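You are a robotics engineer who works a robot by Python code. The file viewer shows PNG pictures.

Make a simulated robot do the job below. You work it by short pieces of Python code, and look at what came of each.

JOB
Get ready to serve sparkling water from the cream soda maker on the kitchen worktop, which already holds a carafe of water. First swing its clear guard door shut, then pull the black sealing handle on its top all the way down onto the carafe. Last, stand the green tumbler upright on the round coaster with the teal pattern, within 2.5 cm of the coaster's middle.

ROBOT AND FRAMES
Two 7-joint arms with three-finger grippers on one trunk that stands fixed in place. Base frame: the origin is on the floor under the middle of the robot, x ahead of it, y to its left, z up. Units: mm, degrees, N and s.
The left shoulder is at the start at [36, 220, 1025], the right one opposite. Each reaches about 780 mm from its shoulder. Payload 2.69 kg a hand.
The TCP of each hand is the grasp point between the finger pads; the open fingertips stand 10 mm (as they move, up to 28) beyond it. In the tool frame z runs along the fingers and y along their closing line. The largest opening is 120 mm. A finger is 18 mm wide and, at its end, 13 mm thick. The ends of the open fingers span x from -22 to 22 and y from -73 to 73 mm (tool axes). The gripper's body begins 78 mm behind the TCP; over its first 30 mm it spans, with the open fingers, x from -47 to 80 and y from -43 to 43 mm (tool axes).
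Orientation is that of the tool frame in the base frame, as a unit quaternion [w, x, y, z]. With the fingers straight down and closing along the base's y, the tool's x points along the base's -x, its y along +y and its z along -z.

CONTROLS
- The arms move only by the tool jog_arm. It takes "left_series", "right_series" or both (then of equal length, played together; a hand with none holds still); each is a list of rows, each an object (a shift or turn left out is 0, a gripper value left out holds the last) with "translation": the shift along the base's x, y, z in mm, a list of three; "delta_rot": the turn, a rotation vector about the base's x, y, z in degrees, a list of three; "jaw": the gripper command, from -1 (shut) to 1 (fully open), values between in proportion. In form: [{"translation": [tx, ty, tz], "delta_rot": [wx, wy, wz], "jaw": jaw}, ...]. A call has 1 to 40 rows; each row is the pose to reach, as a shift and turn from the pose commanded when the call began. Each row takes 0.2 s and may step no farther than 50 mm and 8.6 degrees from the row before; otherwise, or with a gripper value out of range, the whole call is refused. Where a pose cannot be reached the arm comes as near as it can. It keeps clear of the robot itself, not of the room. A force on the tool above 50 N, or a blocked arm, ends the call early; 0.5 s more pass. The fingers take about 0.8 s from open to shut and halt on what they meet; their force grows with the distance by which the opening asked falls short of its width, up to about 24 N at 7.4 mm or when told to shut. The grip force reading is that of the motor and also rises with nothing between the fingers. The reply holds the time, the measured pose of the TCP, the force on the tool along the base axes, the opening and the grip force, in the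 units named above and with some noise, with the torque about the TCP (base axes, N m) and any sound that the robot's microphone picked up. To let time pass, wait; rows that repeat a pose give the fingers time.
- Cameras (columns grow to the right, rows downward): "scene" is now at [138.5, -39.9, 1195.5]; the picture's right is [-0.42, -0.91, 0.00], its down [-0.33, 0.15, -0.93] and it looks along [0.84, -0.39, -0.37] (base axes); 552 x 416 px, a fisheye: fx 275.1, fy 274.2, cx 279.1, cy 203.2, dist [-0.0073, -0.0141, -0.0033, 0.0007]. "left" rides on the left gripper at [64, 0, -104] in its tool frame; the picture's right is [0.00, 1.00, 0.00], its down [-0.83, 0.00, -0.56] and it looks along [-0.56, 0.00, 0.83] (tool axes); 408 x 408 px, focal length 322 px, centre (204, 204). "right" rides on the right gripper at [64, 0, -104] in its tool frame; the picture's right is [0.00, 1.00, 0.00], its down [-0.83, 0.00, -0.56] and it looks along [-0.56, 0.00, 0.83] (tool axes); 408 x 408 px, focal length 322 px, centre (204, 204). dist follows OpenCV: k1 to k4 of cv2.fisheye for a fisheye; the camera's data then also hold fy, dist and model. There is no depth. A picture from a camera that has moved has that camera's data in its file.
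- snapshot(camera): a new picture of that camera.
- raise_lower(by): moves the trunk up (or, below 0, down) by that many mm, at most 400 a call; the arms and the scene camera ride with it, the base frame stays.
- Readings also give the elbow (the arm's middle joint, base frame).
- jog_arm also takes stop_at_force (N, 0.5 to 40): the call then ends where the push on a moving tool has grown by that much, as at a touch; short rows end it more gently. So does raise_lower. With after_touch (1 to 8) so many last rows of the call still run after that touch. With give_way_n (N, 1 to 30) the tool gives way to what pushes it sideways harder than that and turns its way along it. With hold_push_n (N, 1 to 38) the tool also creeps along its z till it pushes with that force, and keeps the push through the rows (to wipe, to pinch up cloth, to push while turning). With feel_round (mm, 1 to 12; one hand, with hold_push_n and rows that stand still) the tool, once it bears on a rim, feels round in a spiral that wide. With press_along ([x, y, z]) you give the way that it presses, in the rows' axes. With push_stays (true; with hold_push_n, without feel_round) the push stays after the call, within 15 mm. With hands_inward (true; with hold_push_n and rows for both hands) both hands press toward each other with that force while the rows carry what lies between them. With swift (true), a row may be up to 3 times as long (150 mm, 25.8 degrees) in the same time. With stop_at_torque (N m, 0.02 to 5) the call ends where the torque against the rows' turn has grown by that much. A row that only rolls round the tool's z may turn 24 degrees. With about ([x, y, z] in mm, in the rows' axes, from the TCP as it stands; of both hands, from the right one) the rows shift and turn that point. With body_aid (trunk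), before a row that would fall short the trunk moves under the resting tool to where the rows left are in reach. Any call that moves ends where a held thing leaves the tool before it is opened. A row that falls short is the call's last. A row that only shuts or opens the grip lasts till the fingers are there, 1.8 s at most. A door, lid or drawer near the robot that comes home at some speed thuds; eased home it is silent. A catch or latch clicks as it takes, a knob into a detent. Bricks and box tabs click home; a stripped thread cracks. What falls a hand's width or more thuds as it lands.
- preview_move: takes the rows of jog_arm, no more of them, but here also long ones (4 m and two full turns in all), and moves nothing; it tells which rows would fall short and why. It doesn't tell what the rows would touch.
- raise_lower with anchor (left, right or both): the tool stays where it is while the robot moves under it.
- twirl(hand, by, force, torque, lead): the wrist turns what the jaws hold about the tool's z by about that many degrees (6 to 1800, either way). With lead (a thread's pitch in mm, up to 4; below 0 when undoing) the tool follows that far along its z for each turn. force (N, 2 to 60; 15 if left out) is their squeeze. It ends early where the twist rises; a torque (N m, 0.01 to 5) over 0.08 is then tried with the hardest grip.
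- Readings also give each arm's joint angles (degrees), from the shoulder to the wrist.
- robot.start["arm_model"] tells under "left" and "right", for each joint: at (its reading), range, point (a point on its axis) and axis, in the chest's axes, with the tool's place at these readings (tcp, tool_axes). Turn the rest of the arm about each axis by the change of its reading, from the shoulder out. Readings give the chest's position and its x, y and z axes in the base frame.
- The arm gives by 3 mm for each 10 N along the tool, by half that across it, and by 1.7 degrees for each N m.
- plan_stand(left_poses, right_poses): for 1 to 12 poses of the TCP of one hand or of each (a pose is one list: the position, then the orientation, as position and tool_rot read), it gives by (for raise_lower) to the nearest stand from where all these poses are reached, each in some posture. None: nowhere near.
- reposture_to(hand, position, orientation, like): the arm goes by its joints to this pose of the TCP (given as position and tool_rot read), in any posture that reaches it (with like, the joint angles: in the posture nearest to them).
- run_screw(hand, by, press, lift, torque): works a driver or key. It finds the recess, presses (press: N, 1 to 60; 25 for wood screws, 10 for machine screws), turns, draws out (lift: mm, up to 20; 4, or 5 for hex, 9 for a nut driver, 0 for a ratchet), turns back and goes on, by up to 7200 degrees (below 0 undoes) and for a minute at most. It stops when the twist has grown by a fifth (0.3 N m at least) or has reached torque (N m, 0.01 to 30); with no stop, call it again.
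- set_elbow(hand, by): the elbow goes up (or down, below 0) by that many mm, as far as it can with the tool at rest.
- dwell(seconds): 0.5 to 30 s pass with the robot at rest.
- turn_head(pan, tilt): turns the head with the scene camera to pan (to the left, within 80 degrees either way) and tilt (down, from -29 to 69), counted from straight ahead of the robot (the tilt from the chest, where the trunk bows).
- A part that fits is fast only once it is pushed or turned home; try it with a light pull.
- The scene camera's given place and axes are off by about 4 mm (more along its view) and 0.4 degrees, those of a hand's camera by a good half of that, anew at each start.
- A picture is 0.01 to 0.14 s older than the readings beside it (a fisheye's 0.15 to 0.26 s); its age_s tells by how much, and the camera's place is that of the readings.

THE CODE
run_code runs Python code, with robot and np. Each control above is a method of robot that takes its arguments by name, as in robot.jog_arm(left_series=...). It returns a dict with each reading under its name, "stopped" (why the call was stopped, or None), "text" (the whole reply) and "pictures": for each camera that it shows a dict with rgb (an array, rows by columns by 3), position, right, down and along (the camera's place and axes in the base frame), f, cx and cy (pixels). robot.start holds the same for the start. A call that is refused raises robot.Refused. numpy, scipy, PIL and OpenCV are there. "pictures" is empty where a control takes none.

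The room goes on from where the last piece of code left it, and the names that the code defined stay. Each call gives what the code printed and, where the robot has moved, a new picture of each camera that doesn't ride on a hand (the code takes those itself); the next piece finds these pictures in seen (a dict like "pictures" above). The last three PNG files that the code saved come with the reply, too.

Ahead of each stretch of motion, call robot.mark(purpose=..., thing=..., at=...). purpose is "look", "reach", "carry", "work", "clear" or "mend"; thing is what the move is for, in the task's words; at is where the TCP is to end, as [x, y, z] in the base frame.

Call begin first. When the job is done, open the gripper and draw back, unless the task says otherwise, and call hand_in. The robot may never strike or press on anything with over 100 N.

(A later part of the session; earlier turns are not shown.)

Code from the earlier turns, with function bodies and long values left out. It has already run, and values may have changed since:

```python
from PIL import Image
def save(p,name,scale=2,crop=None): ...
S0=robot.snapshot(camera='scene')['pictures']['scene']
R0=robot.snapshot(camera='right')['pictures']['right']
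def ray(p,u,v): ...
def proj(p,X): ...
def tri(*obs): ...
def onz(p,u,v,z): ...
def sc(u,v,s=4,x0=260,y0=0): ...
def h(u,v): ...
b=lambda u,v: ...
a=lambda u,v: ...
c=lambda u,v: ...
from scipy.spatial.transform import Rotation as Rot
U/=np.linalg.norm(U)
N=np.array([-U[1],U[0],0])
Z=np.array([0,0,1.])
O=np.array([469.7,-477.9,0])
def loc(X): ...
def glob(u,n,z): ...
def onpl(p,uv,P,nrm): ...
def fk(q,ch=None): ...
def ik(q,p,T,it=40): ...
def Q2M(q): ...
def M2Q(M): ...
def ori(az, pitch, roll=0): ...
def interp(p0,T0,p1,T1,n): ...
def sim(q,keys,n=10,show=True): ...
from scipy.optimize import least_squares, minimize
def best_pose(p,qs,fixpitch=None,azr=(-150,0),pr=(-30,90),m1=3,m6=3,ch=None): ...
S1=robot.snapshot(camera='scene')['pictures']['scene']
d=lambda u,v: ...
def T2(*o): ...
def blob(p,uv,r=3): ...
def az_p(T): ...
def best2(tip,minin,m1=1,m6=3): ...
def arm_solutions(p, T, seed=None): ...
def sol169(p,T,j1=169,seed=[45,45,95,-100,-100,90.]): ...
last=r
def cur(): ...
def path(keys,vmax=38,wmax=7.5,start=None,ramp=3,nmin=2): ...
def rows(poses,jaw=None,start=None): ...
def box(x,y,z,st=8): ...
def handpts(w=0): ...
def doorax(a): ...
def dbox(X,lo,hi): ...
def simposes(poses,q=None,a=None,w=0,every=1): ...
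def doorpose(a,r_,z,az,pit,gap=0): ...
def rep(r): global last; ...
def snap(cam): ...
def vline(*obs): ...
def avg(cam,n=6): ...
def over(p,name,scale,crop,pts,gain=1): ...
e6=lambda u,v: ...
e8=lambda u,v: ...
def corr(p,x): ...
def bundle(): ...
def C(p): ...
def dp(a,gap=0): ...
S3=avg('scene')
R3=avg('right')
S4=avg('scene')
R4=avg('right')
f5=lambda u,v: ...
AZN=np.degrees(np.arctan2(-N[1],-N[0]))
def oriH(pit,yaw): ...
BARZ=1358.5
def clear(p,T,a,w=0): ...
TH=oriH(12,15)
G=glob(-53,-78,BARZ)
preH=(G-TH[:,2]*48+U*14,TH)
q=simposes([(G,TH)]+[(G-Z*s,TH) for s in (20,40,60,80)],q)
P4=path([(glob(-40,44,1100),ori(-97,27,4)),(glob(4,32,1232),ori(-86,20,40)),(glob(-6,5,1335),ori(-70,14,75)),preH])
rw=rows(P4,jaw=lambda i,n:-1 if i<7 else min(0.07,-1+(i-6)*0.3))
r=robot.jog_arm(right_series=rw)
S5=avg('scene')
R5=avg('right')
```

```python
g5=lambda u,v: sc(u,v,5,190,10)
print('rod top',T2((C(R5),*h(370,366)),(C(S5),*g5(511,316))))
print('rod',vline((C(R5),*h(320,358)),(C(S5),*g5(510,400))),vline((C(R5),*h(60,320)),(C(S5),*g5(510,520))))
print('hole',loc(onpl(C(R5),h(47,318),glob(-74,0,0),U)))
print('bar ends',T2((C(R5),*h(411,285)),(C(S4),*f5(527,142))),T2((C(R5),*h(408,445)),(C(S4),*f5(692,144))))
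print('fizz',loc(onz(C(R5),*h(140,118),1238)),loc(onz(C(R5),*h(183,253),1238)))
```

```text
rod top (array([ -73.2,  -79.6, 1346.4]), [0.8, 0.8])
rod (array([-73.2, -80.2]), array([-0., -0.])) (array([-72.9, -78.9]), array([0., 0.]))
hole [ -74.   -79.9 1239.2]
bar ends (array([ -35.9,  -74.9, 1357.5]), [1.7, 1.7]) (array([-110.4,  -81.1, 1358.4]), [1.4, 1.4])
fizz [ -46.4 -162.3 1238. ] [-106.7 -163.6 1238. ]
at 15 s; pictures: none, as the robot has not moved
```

```python
G=glob(-52,-80,1358)
P5=path([(G,TH)],vmax=22,ramp=2)
rw=rows(P5,jaw=0.07);rw[-1]['jaw']=-0.2
rw.append(dict(rw[-1],jaw=-1))
r=robot.jog_arm(right_series=rw);rep(r)
S6=avg('scene');R6=avg('right')
save(S6,'a.png',5,(190,10,390,280));save(R6,'b.png')
```

```text
stopped: None | t 17.5 | tcp [488.6, -572.0, 1357.8] [ -52.4  -80.4 1357.8] [-61.   11.   86.6]
 F [-1.2  0.5  0.3] F(u,n) -0.5 1.2 M [-0.16, -0.13, -0.04] w 25.4 23.9
 q [165.7, 38.4, 65.6, 46.6, -133.8, -80.2, 133.7] elbow [-139.5  273.9 1225.3] chest [16.6, 0.5, 1032.8]
 > right joints allow a turn about the tool's z of: [40.0, -300.0]
at 18 s; pictures: scene, a.png, b.png
```

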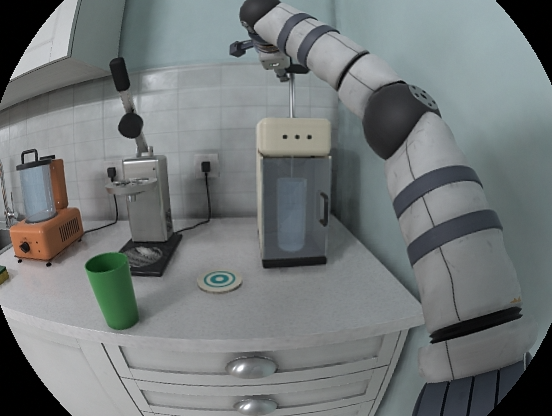

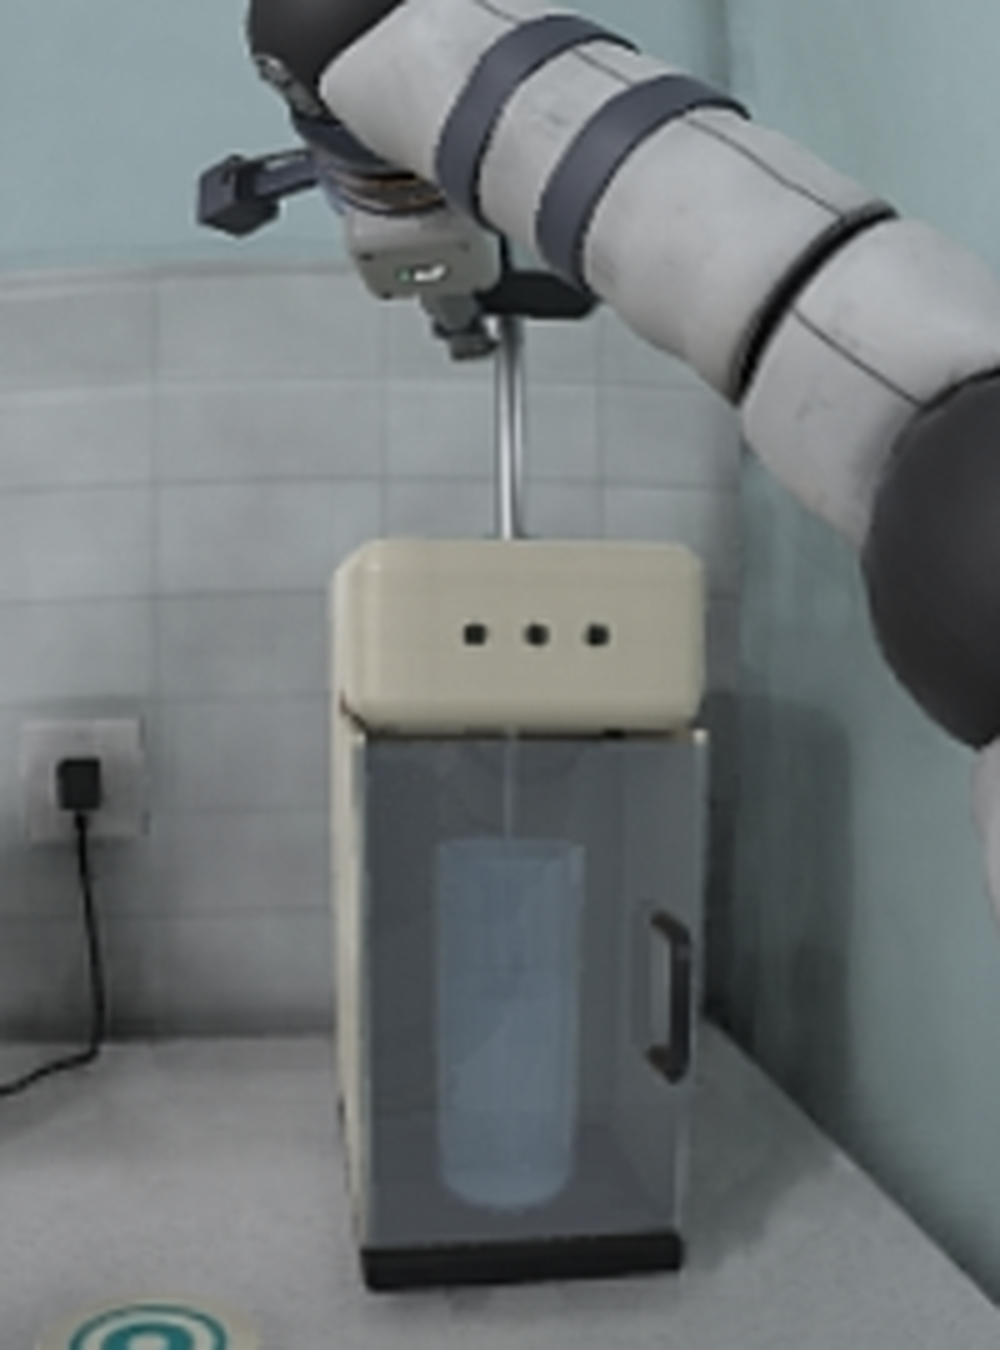

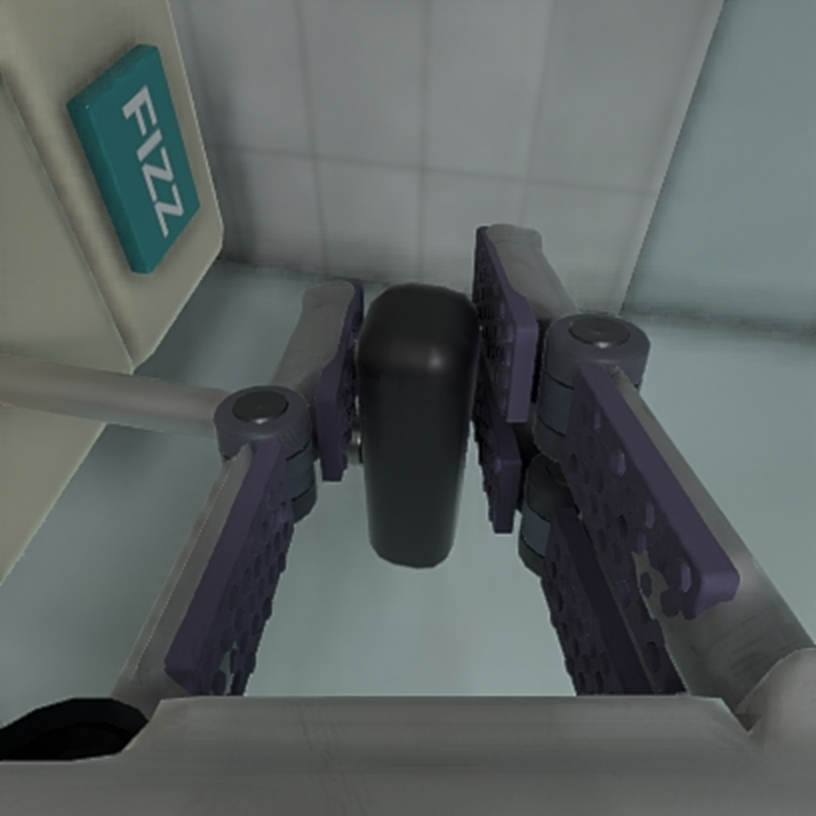

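```python
robot.mark(purpose="work",thing="black sealing handle",at=[float(x) for x in (G-70*Z).round()])
rw=[{"translation":[0,0,-float(s)]} for s in np.r_[2,np.arange(6,79,4.5)]]
r=robot.jog_arm(right_series=rw,stop_at_force=20);rep(r)
S7=avg('scene');R7=avg('right')
save(S7,'a.png',5,(190,10,390,280));save(R7,'b.png')
```

```text
stopped: None | t 21.5 | tcp [488.5, -572.1, 1282.5] [ -52.5  -80.4 1282.5] [-60.8  10.5  86.9]
 F [ 2.5 -2.3  3.8] F(u,n) 0.2 -3.4 M [-0.38, -0.26, -0.04] w 25.4 23.6
 q [163.3, 52.6, 67.3, 72.5, -141.8, -87.2, 145.7] elbow [-194.   246.1 1179.6] chest [17.0, 0.4, 1032.1]
 > right joints allow a turn about the tool's z of: [30.0, -320.0]
at 22 s; pictures: scene, a.png, b.png
```

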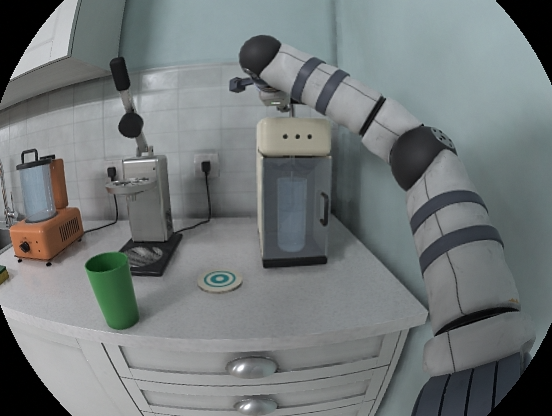

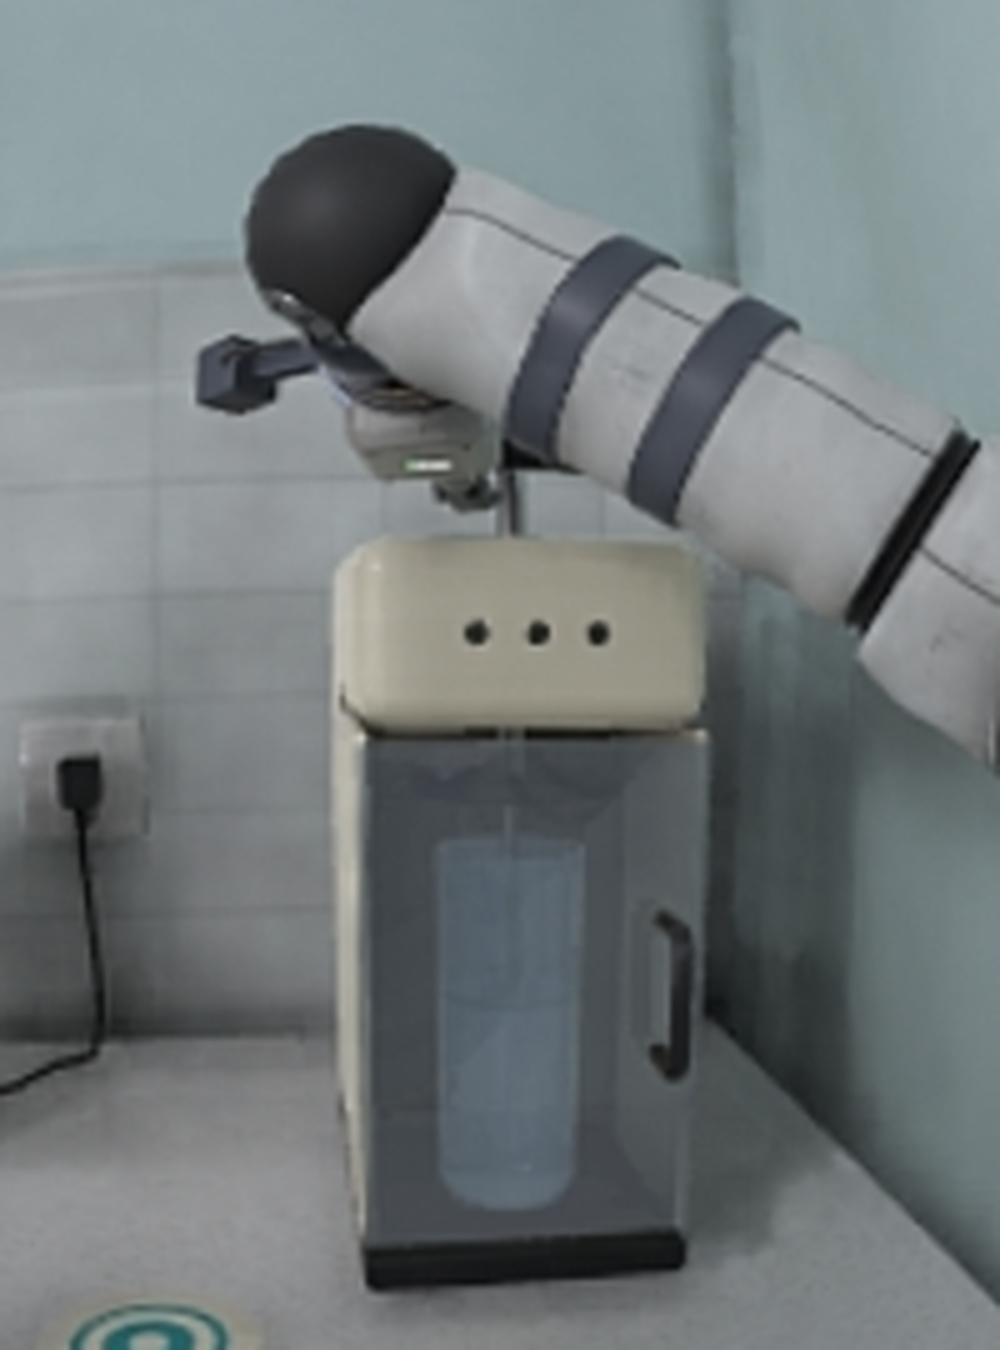

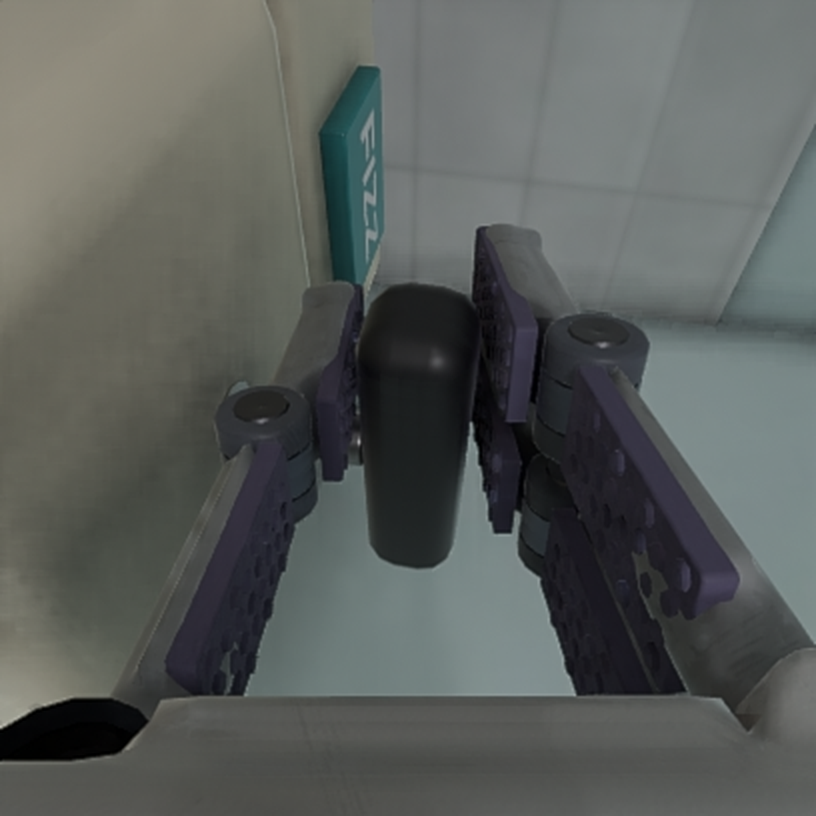

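```python
S7=avg('scene',16)
def stretch(p,name,scale,crop,lo,hi):
    im=Image.fromarray(np.clip((p['rgb'].astype(float)-lo)/(hi-lo)*255,0,255).astype(np.uint8)).crop(crop);im.resize((im.width*scale,im.height*scale),Image.BICUBIC).save(name)
stretch(S7,'a.png',14,(255,145,335,200),40,130);stretch(S7,'b.png',14,(250,85,330,135),0,200)
for v in (770,805,840,848): print(v,loc(onpl(C(S7),g5(510,v),glob(0,-80,0),N)),loc(onpl(C(S7),g5(510,v),glob(0,-45,0),N)))
print('finger bottom',loc(onpl(C(S7),g5(470,511),glob(0,-103,0),N)),'top',loc(onpl(C(S7),g5(470,537),glob(0,-30,0),N)))
```

```text
770 [ -73.1  -80.  1136.1] [ -67.6  -45.  1140. ]
805 [ -73.2  -80.  1119.9] [ -67.7  -45.  1124.8]
840 [ -73.3  -80.  1103.6] [ -67.8  -45.  1109.4]
848 [ -73.3  -80.  1099.8] [ -67.8  -45.  1105.8]
finger bottom [ -57.6 -103.  1256. ] top [ -48.3  -30.  1239.4]
at 22 s; pictures: a.png, b.png
```

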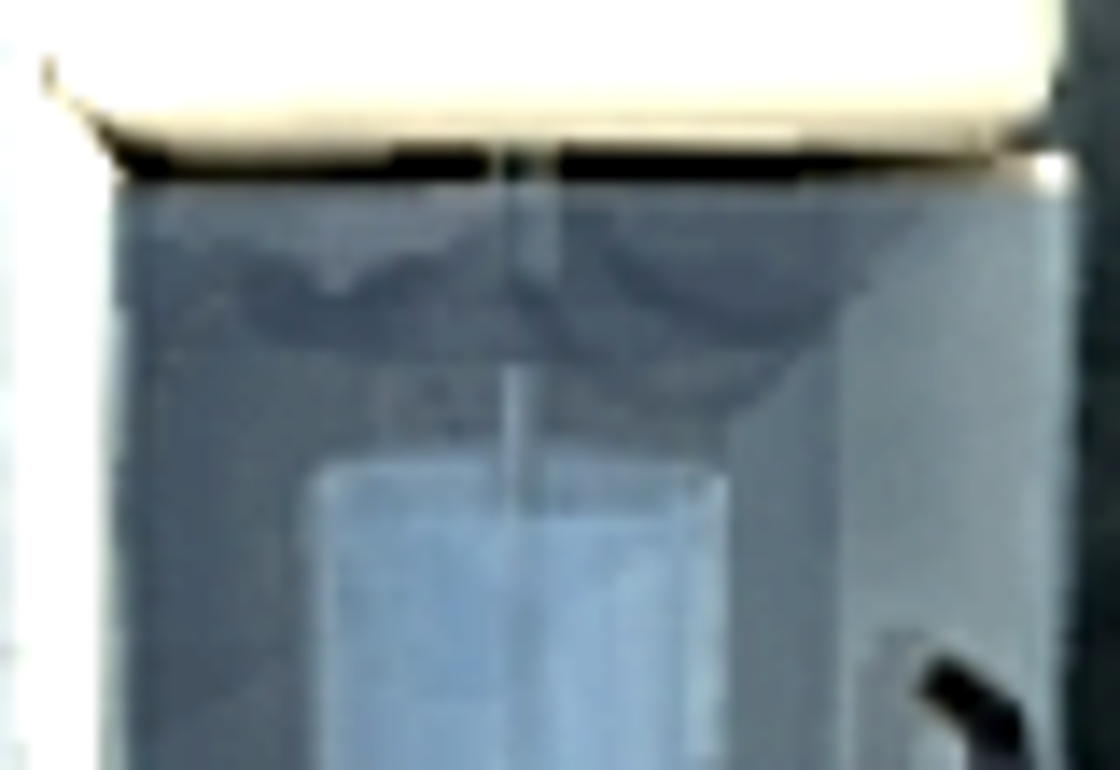

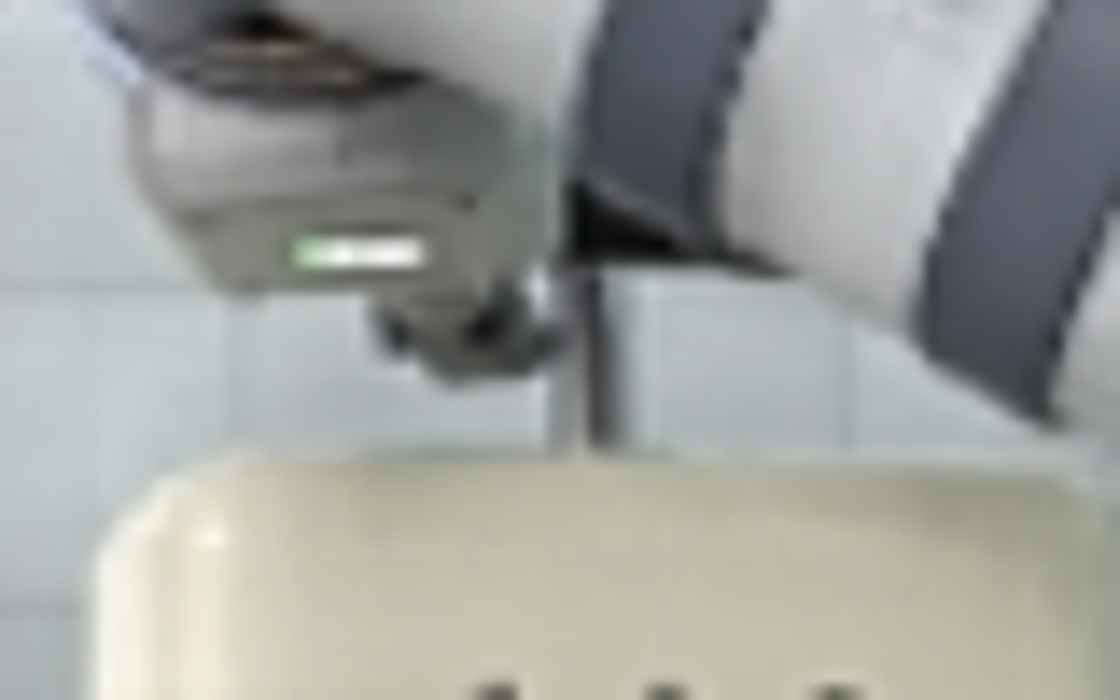

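```python
robot.mark(purpose="work",thing="black sealing handle",at=[float(x) for x in glob(-66,-72,1290).round()])
r=robot.jog_arm(right_series=[{"translation":[0,0,0.5],"jaw":-0.37}]);rep(r)
R8=avg('right');save(R8,'b.png')
```

```text
stopped: None | t 22.9 | tcp [488.9, -571.7, 1280.5] [ -52.   -80.4 1280.5] [-60.7  11.1  86.8]
 F [ 0.5  0.  -0.4] F(u,n) 0.4 -0.4 M [0.01, -0.02, 0.0] w 38.1 0.1
 q [163.2, 52.4, 67.3, 71.9, -141.2, -87.3, 145.3] elbow [-191.2  250.5 1180.4] chest [16.9, 0.6, 1032.1]
 > right joints allow a turn about the tool's z of: [30.0, -320.0]
at 23 s; pictures: scene, b.png
```

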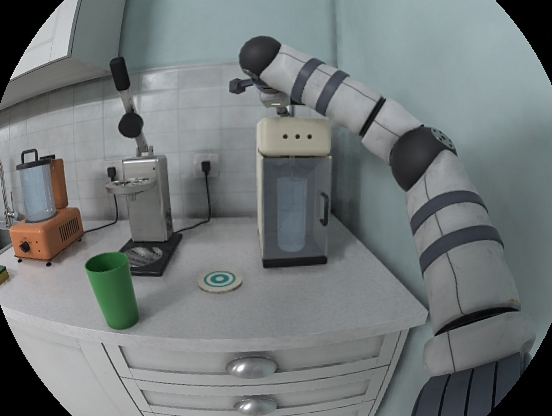

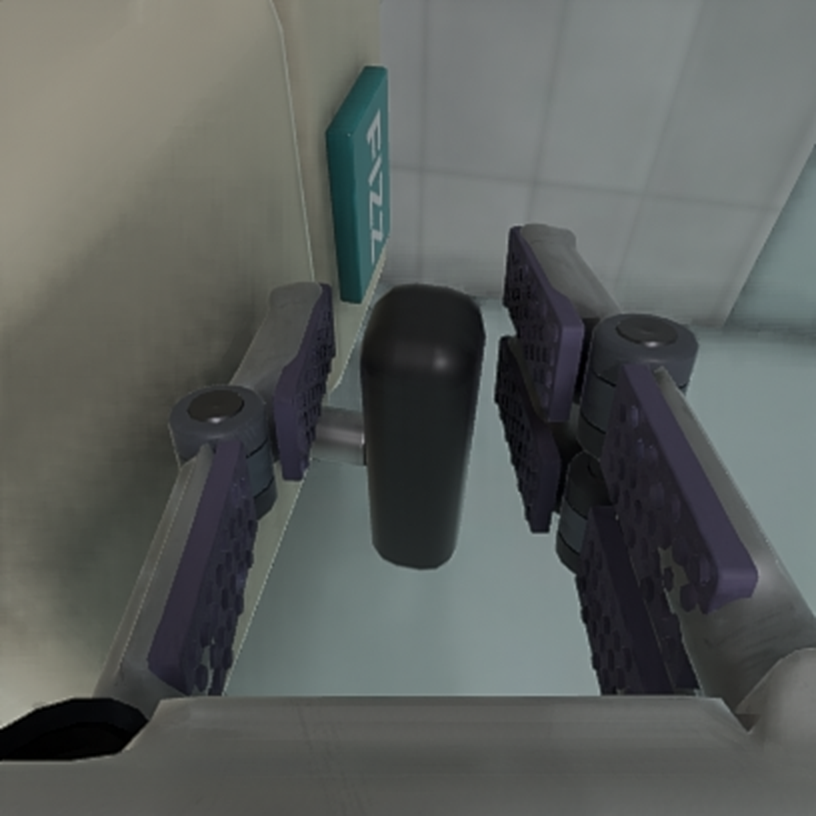

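```python
BARZ=1282
TP=oriH(22,15)
P6=path([(glob(-36,-38,1290),oriH(14,17)),(glob(-38,-33,1312),oriH(19,18)),(glob(-55,-55,1327),oriH(22,17)),(glob(-72,-82,1321),TP)],vmax=20,ramp=2)
ws=[38,38,38]+[0]*20
q=np.array(last['right_joint angles'])
for i,x in enumerate(P6):
    q=simposes([x],q,a=0,w=38);print('    shut',clear(*x,0,0))
simposes([(glob(-72,-82,1283),TP)],q)
print(robot.preview_move(right_series=rows(P6+[(glob(-72,-82,1283),TP)]))['text'])
```

```text
0 [ -48.  -71. 1280.] [-61.  11.  87.] [ 164.   52.   67.   74. -141.  -90.  146.] elb [-191.  248. 1180.] e 0.0 {'hdl': 172, 'mach': 0, 'bar': 2, 'rod': 5, 'press': 155}
    shut {'hdl': 177, 'mach': 11, 'bar': 0, 'rod': 6, 'press': 155}
0 [ -41.  -53. 1281.] [-62.  12.  87.] [ 165.   52.   68.   77. -141.  -94.  148.] elb [-190.  250. 1184.] e 0.0 {'hdl': 173, 'mach': 0, 'bar': 0, 'rod': 13, 'press': 148}
    shut {'hdl': 182, 'mach': 12, 'bar': 0, 'rod': 6, 'press': 148}
0 [ -36.  -38. 1291.] [-63.  14.  86.] [ 166.   49.   68.   75. -139.  -97.  147.] elb [-180.  255. 1195.] e 0.0 {'hdl': 183, 'mach': 9, 'bar': 9, 'rod': 26, 'press': 143}
    shut {'hdl': 195, 'mach': 25, 'bar': 2, 'rod': 23, 'press': 143}
0 [ -37.  -32. 1309.] [-64.  17.  84.] [ 166.   44.   69.   66. -135.  -98.  141.] elb [-161.  264. 1212.] e 0.0 {'hdl': 200, 'mach': 29, 'bar': 16, 'rod': 34, 'press': 143}
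    shut {'hdl': 215, 'mach': 46, 'bar': 10, 'rod': 33, 'press': 143}
0 [ -46.  -42. 1323.] [-65.  20.  83.] [ 166.   40.   70.   55. -133.  -96.  134.] elb [-145.  271. 1221.] e 0.0 {'hdl': 211, 'mach': 43, 'bar': 8, 'rod': 29, 'press': 150}
    shut {'hdl': 227, 'mach': 60, 'bar': 9, 'rod': 35, 'press': 150}
0 [ -57.  -58. 1327.] [-64.  21.  83.] [ 165.   39.   70.   48. -132.  -92.  130.] elb [-139.  272. 1222.] e 0.0 {'hdl': 212, 'mach': 47, 'bar': 0, 'rod': 19, 'press': 161}
    shut {'hdl': 229, 'mach': 64, 'bar': 11, 'rod': 34, 'press': 161}
0 [ -67.  -74. 1324.] [-62.  21.  84.] [ 165.   39.   71.   45. -131.  -88.  127.] elb [-140.  268. 1218.] e 0.0 {'hdl': 209, 'mach': 44, 'bar': 0, 'rod': 14, 'press': 174}
    shut {'hdl': 223, 'mach': 61, 'bar': 9, 'rod': 32, 'press': 174}
0 [ -72.  -82. 1321.] [-62.  21.  84.] [ 164.   40.   71.   44. -131.  -86.  126.] elb [-142.  266. 1216.] e 0.0 {'hdl': 206, 'mach': 41, 'bar': 0, 'rod': 13, 'press': 180}
    shut {'hdl': 220, 'mach': 58, 'bar': 6, 'rod': 28, 'press': 180}
0 [ -72.  -82. 1283.] [-62.  21.  84.] [ 164.   48.   70.   59. -133.  -90.  134.] elb [-175.  253. 1194.] e 0.0 
every row is in reach
at 23 s; pictures: scene
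```

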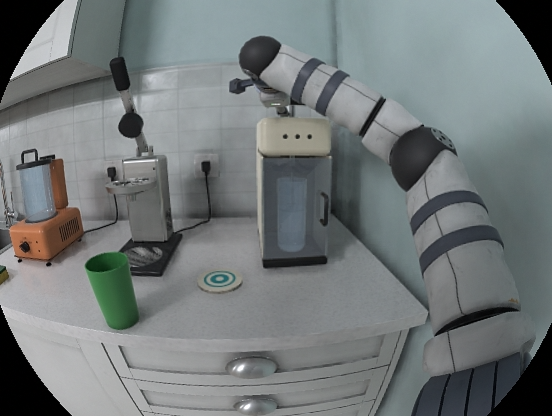

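```python
K=[((-48,-71,1284),12,15),((-41,-53,1288.5),13,16),((-35,-35,1295),15,17),((-35,-30,1310),18,18),((-41,-36,1324),20,18),((-51,-50,1332),22,17),((-61,-66,1332),22,16),((-69,-78,1327),22,15),((-72,-82,1319),22,15)]
P6=[(glob(*k[0]),oriH(k[1],k[2])) for k in K]
robot.mark(purpose="work",thing="black sealing handle",at=[float(x) for x in glob(-72,-82,1286).round()])
r=robot.jog_arm(right_series=rows(P6,jaw=lambda i,n:None if i<3 else -1));rep(r)
if r['stopped'] is None and r['right_grip_width']<3 and np.linalg.norm(r['right_wrist_force'])<5:
    rw=[{"translation":[0,0,-float(s)]} for s in np.r_[4,9,14,19,23,26,np.arange(28,45,2)]]
    r=robot.jog_arm(right_series=rw,stop_at_force=16);rep(r)
S9=avg('scene',16);R9=avg('right')
save(S9,'a.png',5,(190,10,390,280));save(R9,'b.png');stretch(S9,'c.png',14,(255,145,335,200),40,130)
```

```text
stopped: None | t 25.1 | tcp [476.0, -587.8, 1319.4] [ -72.4  -82.9 1319.4] [-61.9  21.4  84. ]
 F [-0.1 -0.7  0.6] F(u,n) -0.6 -0.4 M [0.01, 0.0, 0.01] w 0.1 19.1
 q [163.5, 40.1, 71.1, 43.4, -131.2, -86.5, 126.5] elbow [-143.1  265.8 1215.6] chest [16.8, 0.5, 1032.5]
 > right joints allow a turn about the tool's z of: [50.0, -300.0]
stopped: stopped in row 15 (right hand): the force on the tool changed by as much as was asked; the commanded pose now lies on the row's line, as far along as the tool got | t 28.6 | tcp [475.8, -587.7, 1285.8] [ -72.5  -82.7 1285.8] [-61.7  20.9  84.3]
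 F [ 1.8 -1.5  2.6] F(u,n) 0.2 -2.3 M [-0.03, -0.04, -0.02] w 0.1 18.6
 q [163.4, 48.2, 71.3, 58.5, -133.9, -89.6, 133.4] elbow [-177.2  255.9 1190.8] chest [16.9, 0.9, 1032.0]
 > right joints allow a turn about the tool's z of: [40.0, -300.0]
 > stopped in row 15 (right hand): the force on the tool changed by as much as was asked; the commanded pose now lies on the row's line, as far along as the tool got
at 29 s; pictures: scene, a.png, b.png, c.png
```

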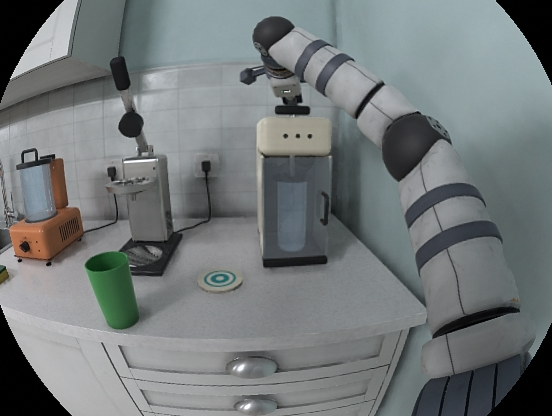

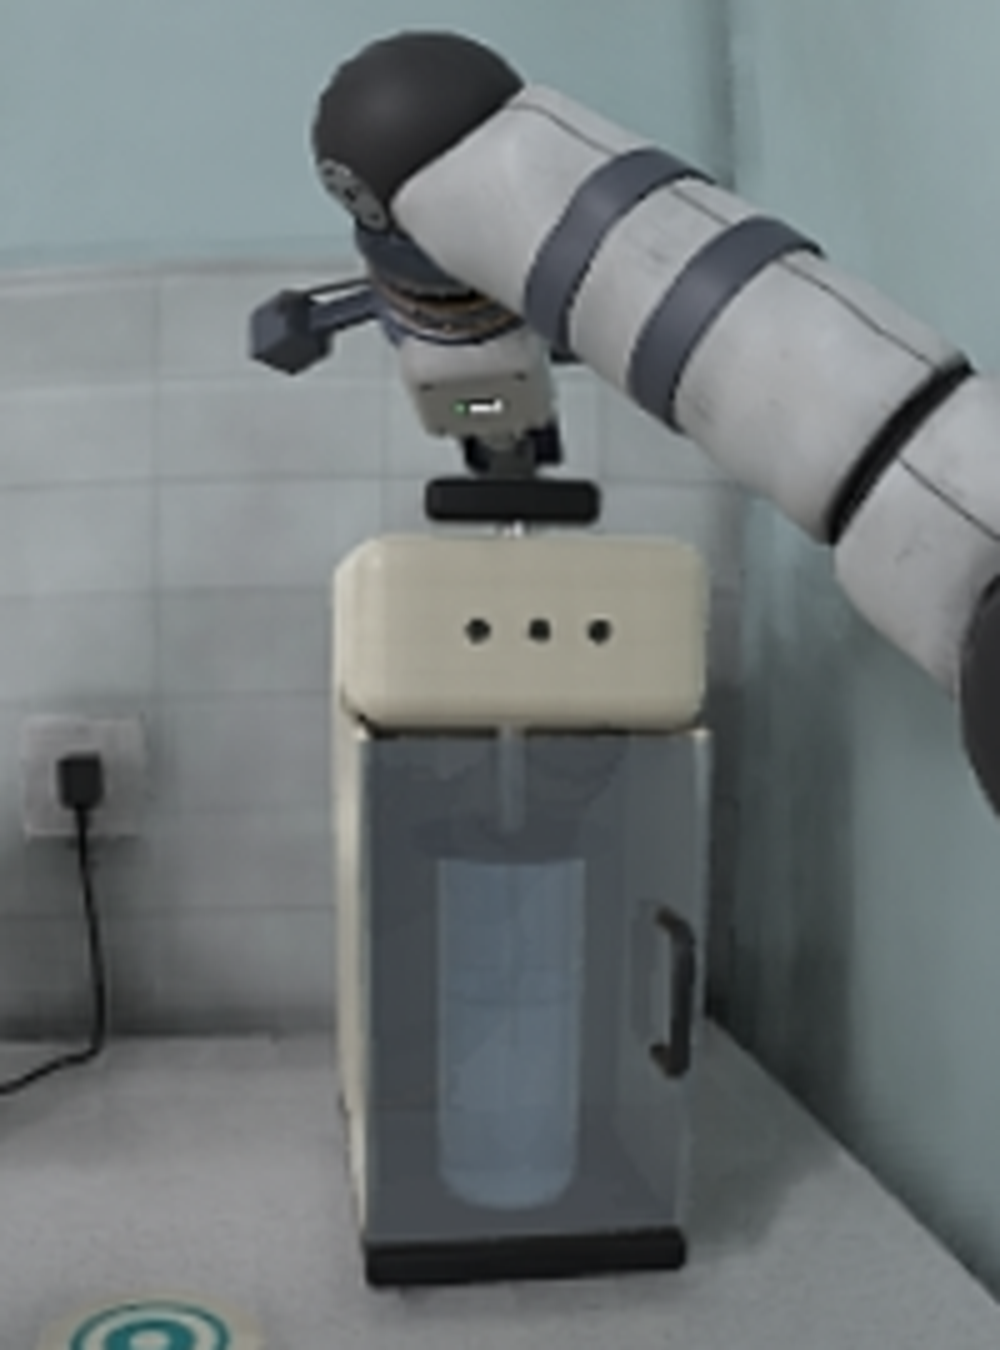

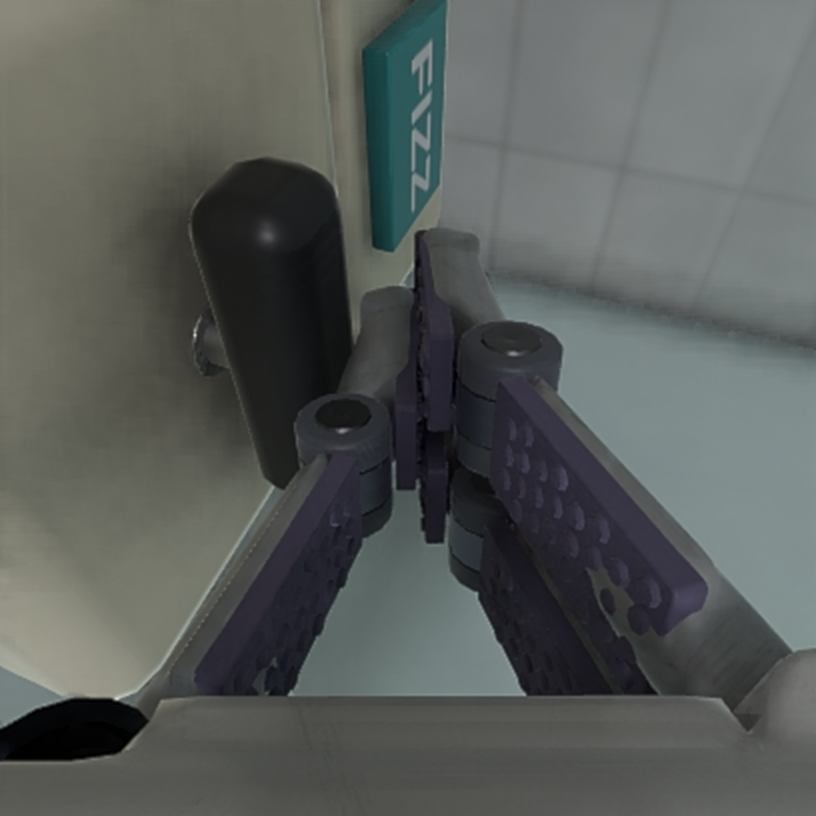

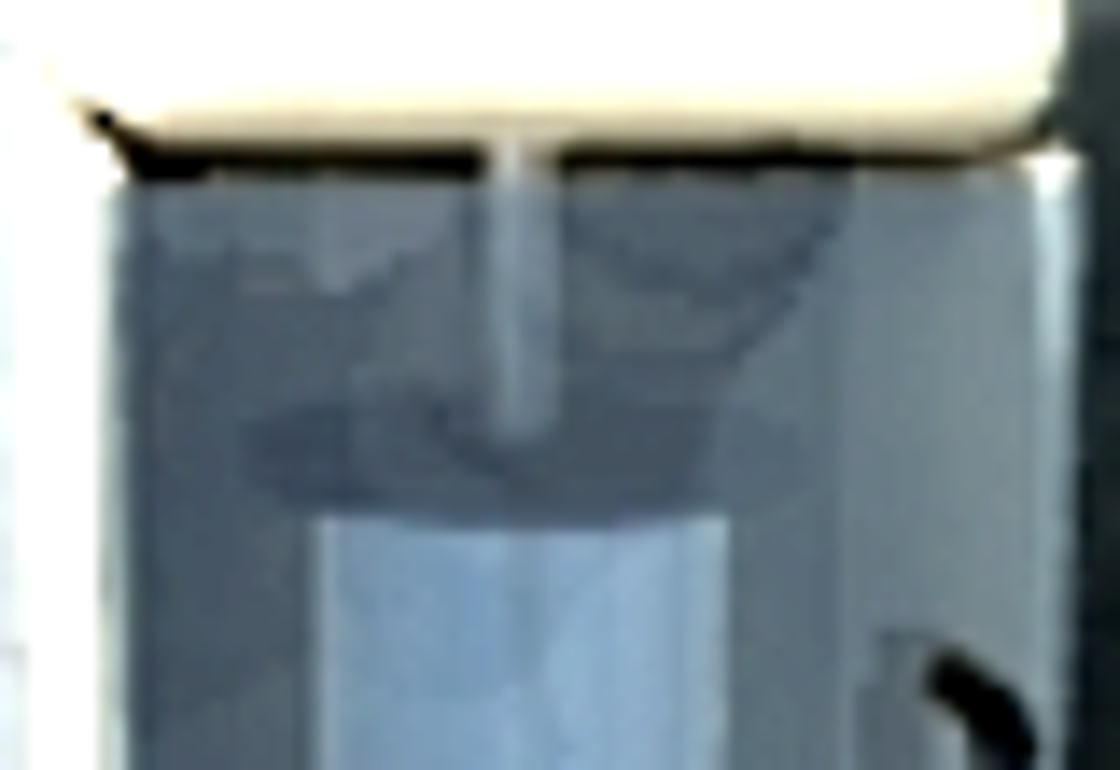

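```python
BARZ=1258
print('bar now',loc(onpl(C(S9),g5(512,500),glob(0,-80,0),N)))
print('ball',T2((C(S0),*sc(78,310)),(C(S3),129.8,125)),'lever top',T2((C(S0),*sc(25,50)),(C(S3),117.5,60)))
CUP=np.array([525.6,-168.1,1026.3]);CO=np.array([508.8,-385.1,917.4])
print('rim',[np.linalg.norm(onz(C(R0),*h(*uv),1026.3)-CUP).round(1) for uv in ((437,580),(591,574),(514,527),(512,631))])
TC=ori(-32,68)
GC=CUP+TC[:,2]*12
preC=(GC-TC[:,2]*30+Z*35,TC)
P7=path([(glob(-55,-62,1306),oriH(23,16)),(glob(70,60,1270),ori(-55,36,55)),(glob(200,165,1160),ori(-40,57,15)),preC],vmax=44)
q=simposes(P7,a=0,w=100,every=1)
dC=CO-CUP;dC[2]=6
q=simposes([(GC,TC),(GC+Z*35,TC),(GC+dC/2+Z*40,TC),(GC+dC+Z*30,TC),(GC+dC,TC),(GC+dC-TC[:,2]*40+Z*50,TC)],q,a=0,w=100)
print(robot.preview_move(right_series=rows(P7+[(GC,TC),(GC+Z*35,TC),(GC+dC+Z*30,TC),(GC+dC,TC)]))['text'])
```

```text
bar now [ -72.9  -80.  1258.6]
ball (array([ 295.3,  -59.3, 1241.7]), [0.0, 0.0]) lever top (array([ 296.7,   12. , 1381.2]), [1.1, 1.1])
rim [np.float64(38.2), np.float64(37.3), np.float64(35.5), np.float64(40.3)]
0 [ -65.  -74. 1295.] [-62.  21.  84.] [ 164.   46.   72.   56. -133.  -91.  133.] elb [-164.  257. 1201.] e 0.0 {'hdl': 156, 'mach': 0, 'bar': 4, 'rod': 6, 'press': 172}
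1 [ -49.  -56. 1310.] [-63.  22.  83.] [ 164.   41.   72.   52. -132.  -94.  131.] elb [-145.  266. 1215.] e 0.0 {'hdl': 175, 'mach': 6, 'bar': 17, 'rod': 31, 'press': 155}
2 [ -20.  -25. 1319.] [-63.  25.  78.] [ 165.   36.   73.   51. -129.  -99.  128.] elb [-126.  277. 1228.] e 0.0 {'hdl': 192, 'mach': 15, 'bar': 53, 'rod': 73, 'press': 132}
3 [   7.    2. 1312.] [-61.  28.  72.] [ 165.   34.   74.   54. -125. -104.  125.] elb [-120.  282. 1233.] e 0.0 {'hdl': 200, 'mach': 33, 'bar': 86, 'rod': 107, 'press': 117}
4 [  29.   22. 1300.] [-59.  30.  67.] [ 165.   33.   75.   58. -122. -107.  122.] elb [-117.  283. 1234.] e 0.0 {'hdl': 203, 'mach': 53, 'bar': 101, 'rod': 134, 'press': 112}
5 [  49.   41. 1286.] [-57.  33.  61.] [ 164.   33.   76.   61. -118. -109.  120.] elb [-114.  283. 1234.] e 0.0 {'hdl': 208, 'mach': 73, 'bar': 117, 'rod': 156, 'press': 117}
6 [  69.   59. 1271.] [-55.  36.  55.] [ 164.   32.   77.   64. -115. -111.  117.] elb [-109.  283. 1233.] e 0.0 {'hdl': 215, 'mach': 94, 'bar': 138, 'rod': 176, 'press': 99}
7 [  87.   76. 1257.] [-53.  39.  50.] [ 163.   31.   79.   65. -111. -113.  115.] elb [-103.  283. 1233.] e 0.0 {'hdl': 224, 'mach': 115, 'bar': 164, 'rod': 200, 'press': 81}
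8 [ 106.   92. 1244.] [-52.  41.  44.] [ 162.   30.   80.   67. -108. -114.  112.] elb [ -95.  284. 1232.] e 0.0 {'hdl': 235, 'mach': 134, 'bar': 192, 'rod': 224, 'press': 72}
9 [ 123.  108. 1231.] [-50.  44.  38.] [ 160.   29.   81.   67. -104. -115.  108.] elb [ -87.  285. 1232.] e 0.0 {'hdl': 247, 'mach': 153, 'bar': 221, 'rod': 244, 'press': 70}
10 [ 141.  123. 1219.] [-48.  47.  33.] [ 159.   27.   82.   67. -101. -115.  105.] elb [ -78.  285. 1230.] e 0.0 {'hdl': 259, 'mach': 171, 'bar': 241, 'rod': 262, 'press': 70}
11 [ 157.  137. 1205.] [-46.  49.  28.] [ 158.   26.   83.   68.  -99. -115.  101.] elb [ -69.  285. 1228.] e 0.0 {'hdl': 271, 'mach': 185, 'bar': 258, 'rod': 279, 'press': 73}
12 [ 174.  149. 1190.] [-44.  52.  23.] [ 156.   25.   85.   68.  -96. -114.   98.] elb [ -61.  284. 1224.] e 0.0 {'hdl': 283, 'mach': 199, 'bar': 275, 'rod': 296, 'press': 86}
13 [ 190.  159. 1173.] [-42.  55.  18.] [ 154.   24.   86.   69.  -94. -113.   94.] elb [ -53.  281. 1218.] e 0.0 {'hdl': 294, 'mach': 212, 'bar': 291, 'rod': 312, 'press': 101}
14 [ 206.  168. 1152.] [-39.  58.  13.] [ 151.   24.   86.   69.  -92. -112.   90.] elb [ -45.  278. 1210.] e 0.0 {'hdl': 306, 'mach': 224, 'bar': 305, 'rod': 326, 'press': 116}
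15 [ 222.  176. 1129.] [-36.  61.   9.] [ 149.   23.   87.   69.  -90. -110.   86.] elb [ -36.  273. 1201.] e 0.0 {'hdl': 317, 'mach': 236, 'bar': 317, 'rod': 340, 'press': 130}
16 [ 238.  182. 1104.] [-34.  65.   5.] [ 146.   22.   88.   69.  -88. -108.   81.] elb [ -26.  269. 1190.] e 0.0 {'hdl': 329, 'mach': 247, 'bar': 332, 'rod': 356, 'press': 142}
17 [ 250.  186. 1087.] [-33.  67.   2.] [ 143.   21.   88.   68.  -87. -107.   77.] elb [ -18.  267. 1182.] e 0.0 {'hdl': 338, 'mach': 255, 'bar': 344, 'rod': 366, 'press': 144}
18 [ 255.  189. 1078.] [-32.  68.   0.] [ 142.   21.   88.   68.  -87. -106.   76.] elb [ -14.  267. 1178.] e 0.0 {'hdl': 344, 'mach': 259, 'bar': 350, 'rod': 372, 'press': 143}
0 [ 258.  178. 1015.] [-32.  68.   0.] [ 137.   25.   86.   76.  -90. -100.   80.] elb [ -22.  245. 1149.] e 0.0 {'hdl': 342, 'mach': 253, 'bar': 358, 'rod': 384, 'press': 132}
1 [ 258.  178. 1050.] [-32.  68.   0.] [ 140.   23.   87.   70.  -89. -103.   77.] elb [ -16.  256. 1164.] e 0.0 {'hdl': 342, 'mach': 253, 'bar': 351, 'rod': 375, 'press': 132}
2 [ 176.  106. 1058.] [-32.  68.   0.] [ 141.   38.   86.   75.  -90. -104.   66.] elb [ -88.  229. 1155.] e 0.0 {'hdl': 241, 'mach': 144, 'bar': 243, 'rod': 270, 'press': 72}
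3 [  94.   34. 1051.] [-32.  68.   0.] [ 142.   50.   85.   73.  -94. -102.   52.] elb [-145.  218. 1136.] e 0.0 {'hdl': 145, 'mach': 36, 'bar': 139, 'rod': 164, 'press': 57}
4 [  94.   34. 1021.] [-32.  68.   0.] [139.  53.  84.  78. -94. -99.  55.] elb [-155.  213. 1122.] e 0.0 {'hdl': 145, 'mach': 36, 'bar': 147, 'rod': 170, 'press': 57}
5 [  90.   49. 1108.] [-32.  68.   0.] [ 147.   45.   86.   66.  -93. -108.   48.] elb [-131.  230. 1164.] e 0.0 {'hdl': 148, 'mach': 46, 'bar': 135, 'rod': 160, 'press': 66}
every row is in reach
at 29 s; pictures: scene
```

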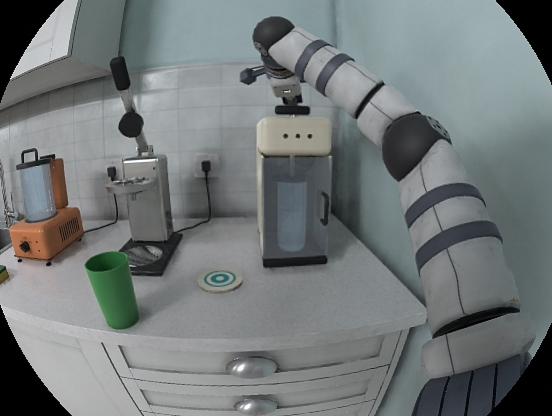

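```python
robot.mark(purpose="reach",thing="green tumbler",at=[float(x) for x in GC.round()])
r=robot.jog_arm(right_series=rows(P7,jaw=lambda i,n:-1 if i<5 else min(0.8,-1+(i-4)*0.25)));rep(r)
S10=avg('scene');R10=avg('right')
rim=[CUP+38*np.array([np.cos(t),np.sin(t),0]) for t in np.linspace(0,2*np.pi,25)]
over(C(S10),'a.png',3,(40,60,380,350),rim);over(C(R10),'b.png',2,(0,0,408,408),rim)
```

```text
stopped: None | t 32.8 | tcp [520.3, -163.0, 1077.7] [ 256.6  189.4 1077.7] [-33.8  67.7  -1.8]
 F [-0.3  0.2 -0.1] F(u,n) -0.1 0.4 M [0.0, -0.02, -0.01] w 108.2 0.0
 q [146.7, 19.6, 79.3, 67.1, -80.8, -101.6, 75.1] elbow [ -16.9  277.2 1194.7] chest [16.7, 0.2, 1032.3]
 > right joints allow a turn about the tool's z of: [100.0, -240.0]
at 33 s; pictures: scene, a.png, b.png
```

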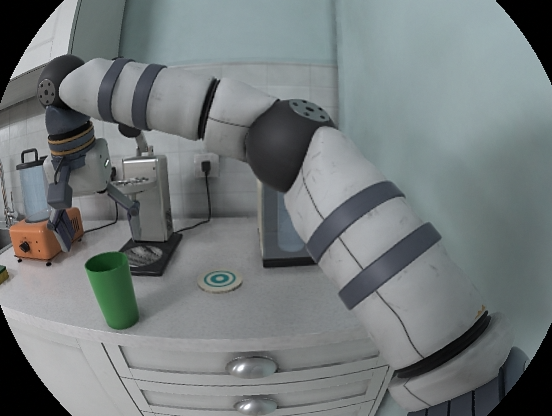

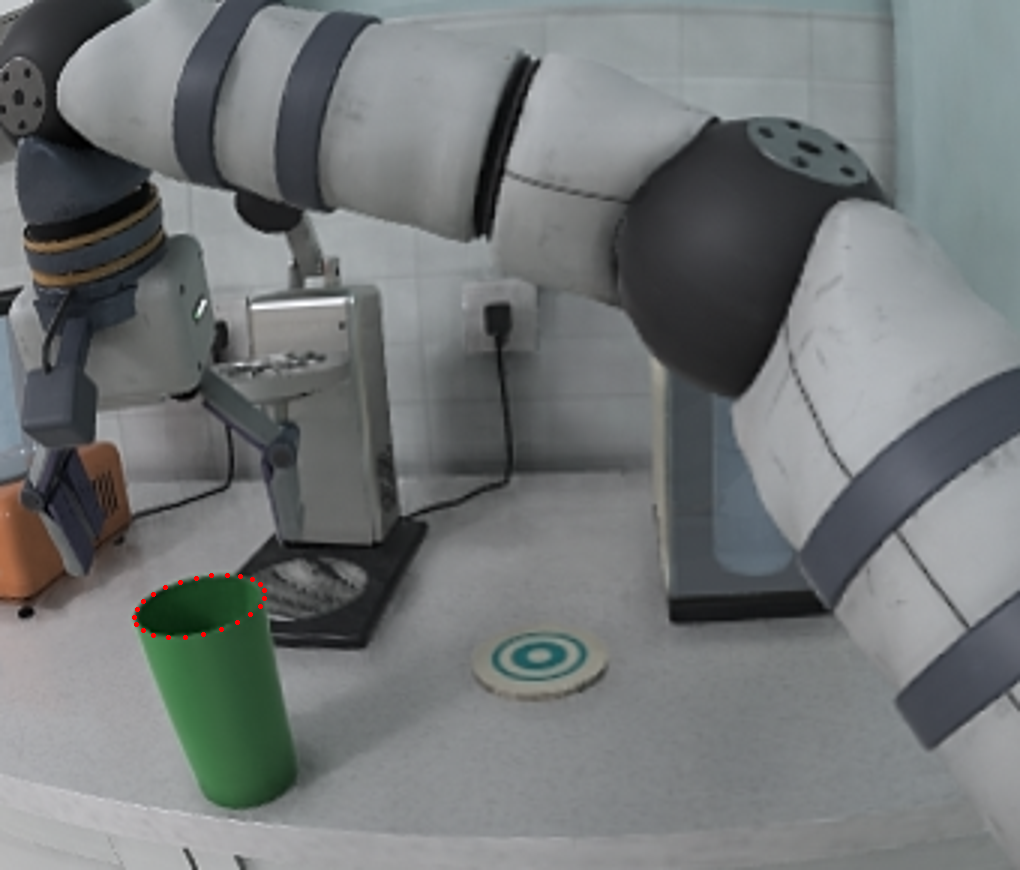

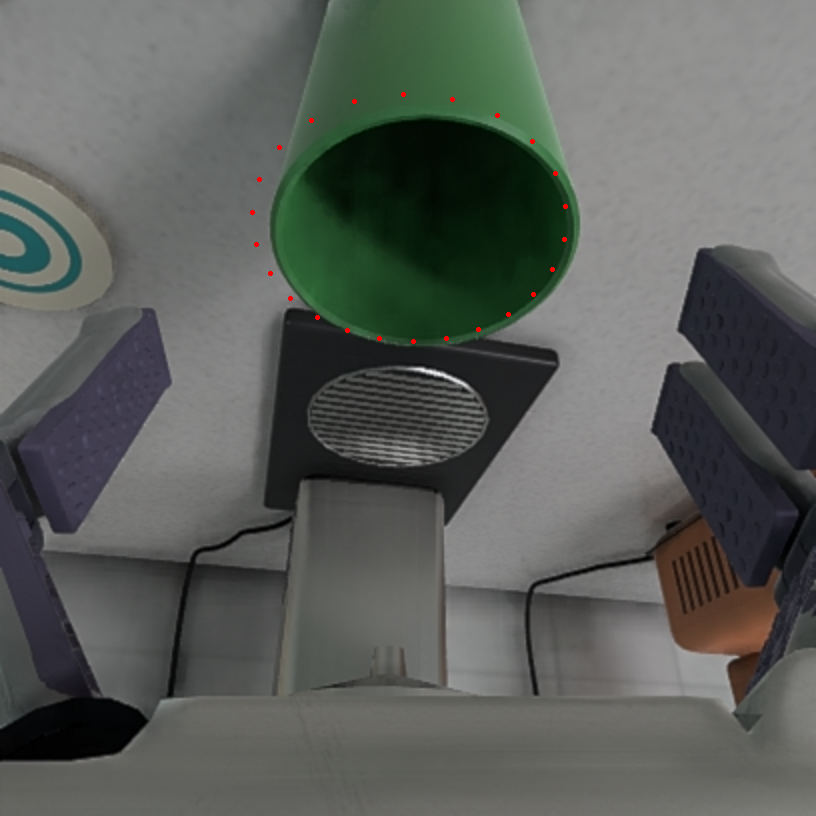

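```python
pts=[(270,224),(579,222),(428,113),(425,346),(320,146),(530,141),(316,309),(530,309)]
for z in (1026.3,1028):
    X=np.array([onz(C(R10),*h(*uv),z) for uv in pts])
    s=least_squares(lambda x:np.linalg.norm(X[:,:2]-x[:2],axis=1)-x[2],[525,-168,38]);print(z,s.x.round(1),s.fun.round(1))
print('coaster edge',[ (onz(C(R10),*h(*uv),917.4)-CO).round(1) for uv in ((113,262),(60,309))], 'press corner',onz(C(R10),*h(286,312),918.5))
print(last['right_tool_rot'],R10['position'],R10['right'])
```

```text
1026.3 [ 529.8 -166.3   37.2] [ 0.8  0.6 -0.6  0.3 -0.3  0.2 -0.4 -0.7]
1028 [ 528.4 -165.5   36.7] [ 0.8  0.6 -0.6  0.3 -0.3  0.3 -0.4 -0.7]
coaster edge [array([34.3, 35.7,  0. ]), array([ 41.3, -16.9,   0. ])] press corner [ 613.2 -300.1  918.5]
[0.184, 0.27, 0.943, -0.059] [ 435.6 -109.3 1147.4] [ 0.5256  0.8506 -0.0113]
at 33 s; pictures: none, as the robot has not moved
```

```python
CUP=np.array([529.2,-166.2,1026.5])
p,TC=cur()
GC=CUP+TC[:,2]*12
P8=path([(GC,TC)],vmax=24,ramp=2)
rw=rows(P8,jaw=0.8);rw[-1]['jaw']=0.55
rw.append(dict(rw[-1],jaw=0.08))
robot.mark(purpose="reach",thing="green tumbler",at=[float(x) for x in GC.round()])
r=robot.jog_arm(right_series=rw);rep(r)
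S11=avg('scene');R11=avg('right')
save(S11,'a.png',4,(30,120,280,350));save(R11,'b.png')
```

```text
stopped: None | t 34.5 | tcp [531.5, -170.9, 1014.8] [ 259.1  176.  1014.8] [-33.7  67.6  -1.7]
 F [ 0.2 -0.5 -0.7] F(u,n) -0.2 -0.5 M [-0.02, 0.01, -0.01] w 74.6 21.3
 q [141.6, 23.5, 77.2, 75.2, -84.3, -95.4, 79.8] elbow [ -22.6  255.2 1168.1] chest [17.1, -0.6, 1030.8]
 > right joints allow a turn about the tool's z of: [90.0, -250.0]
at 35 s; pictures: scene, a.png, b.png
```

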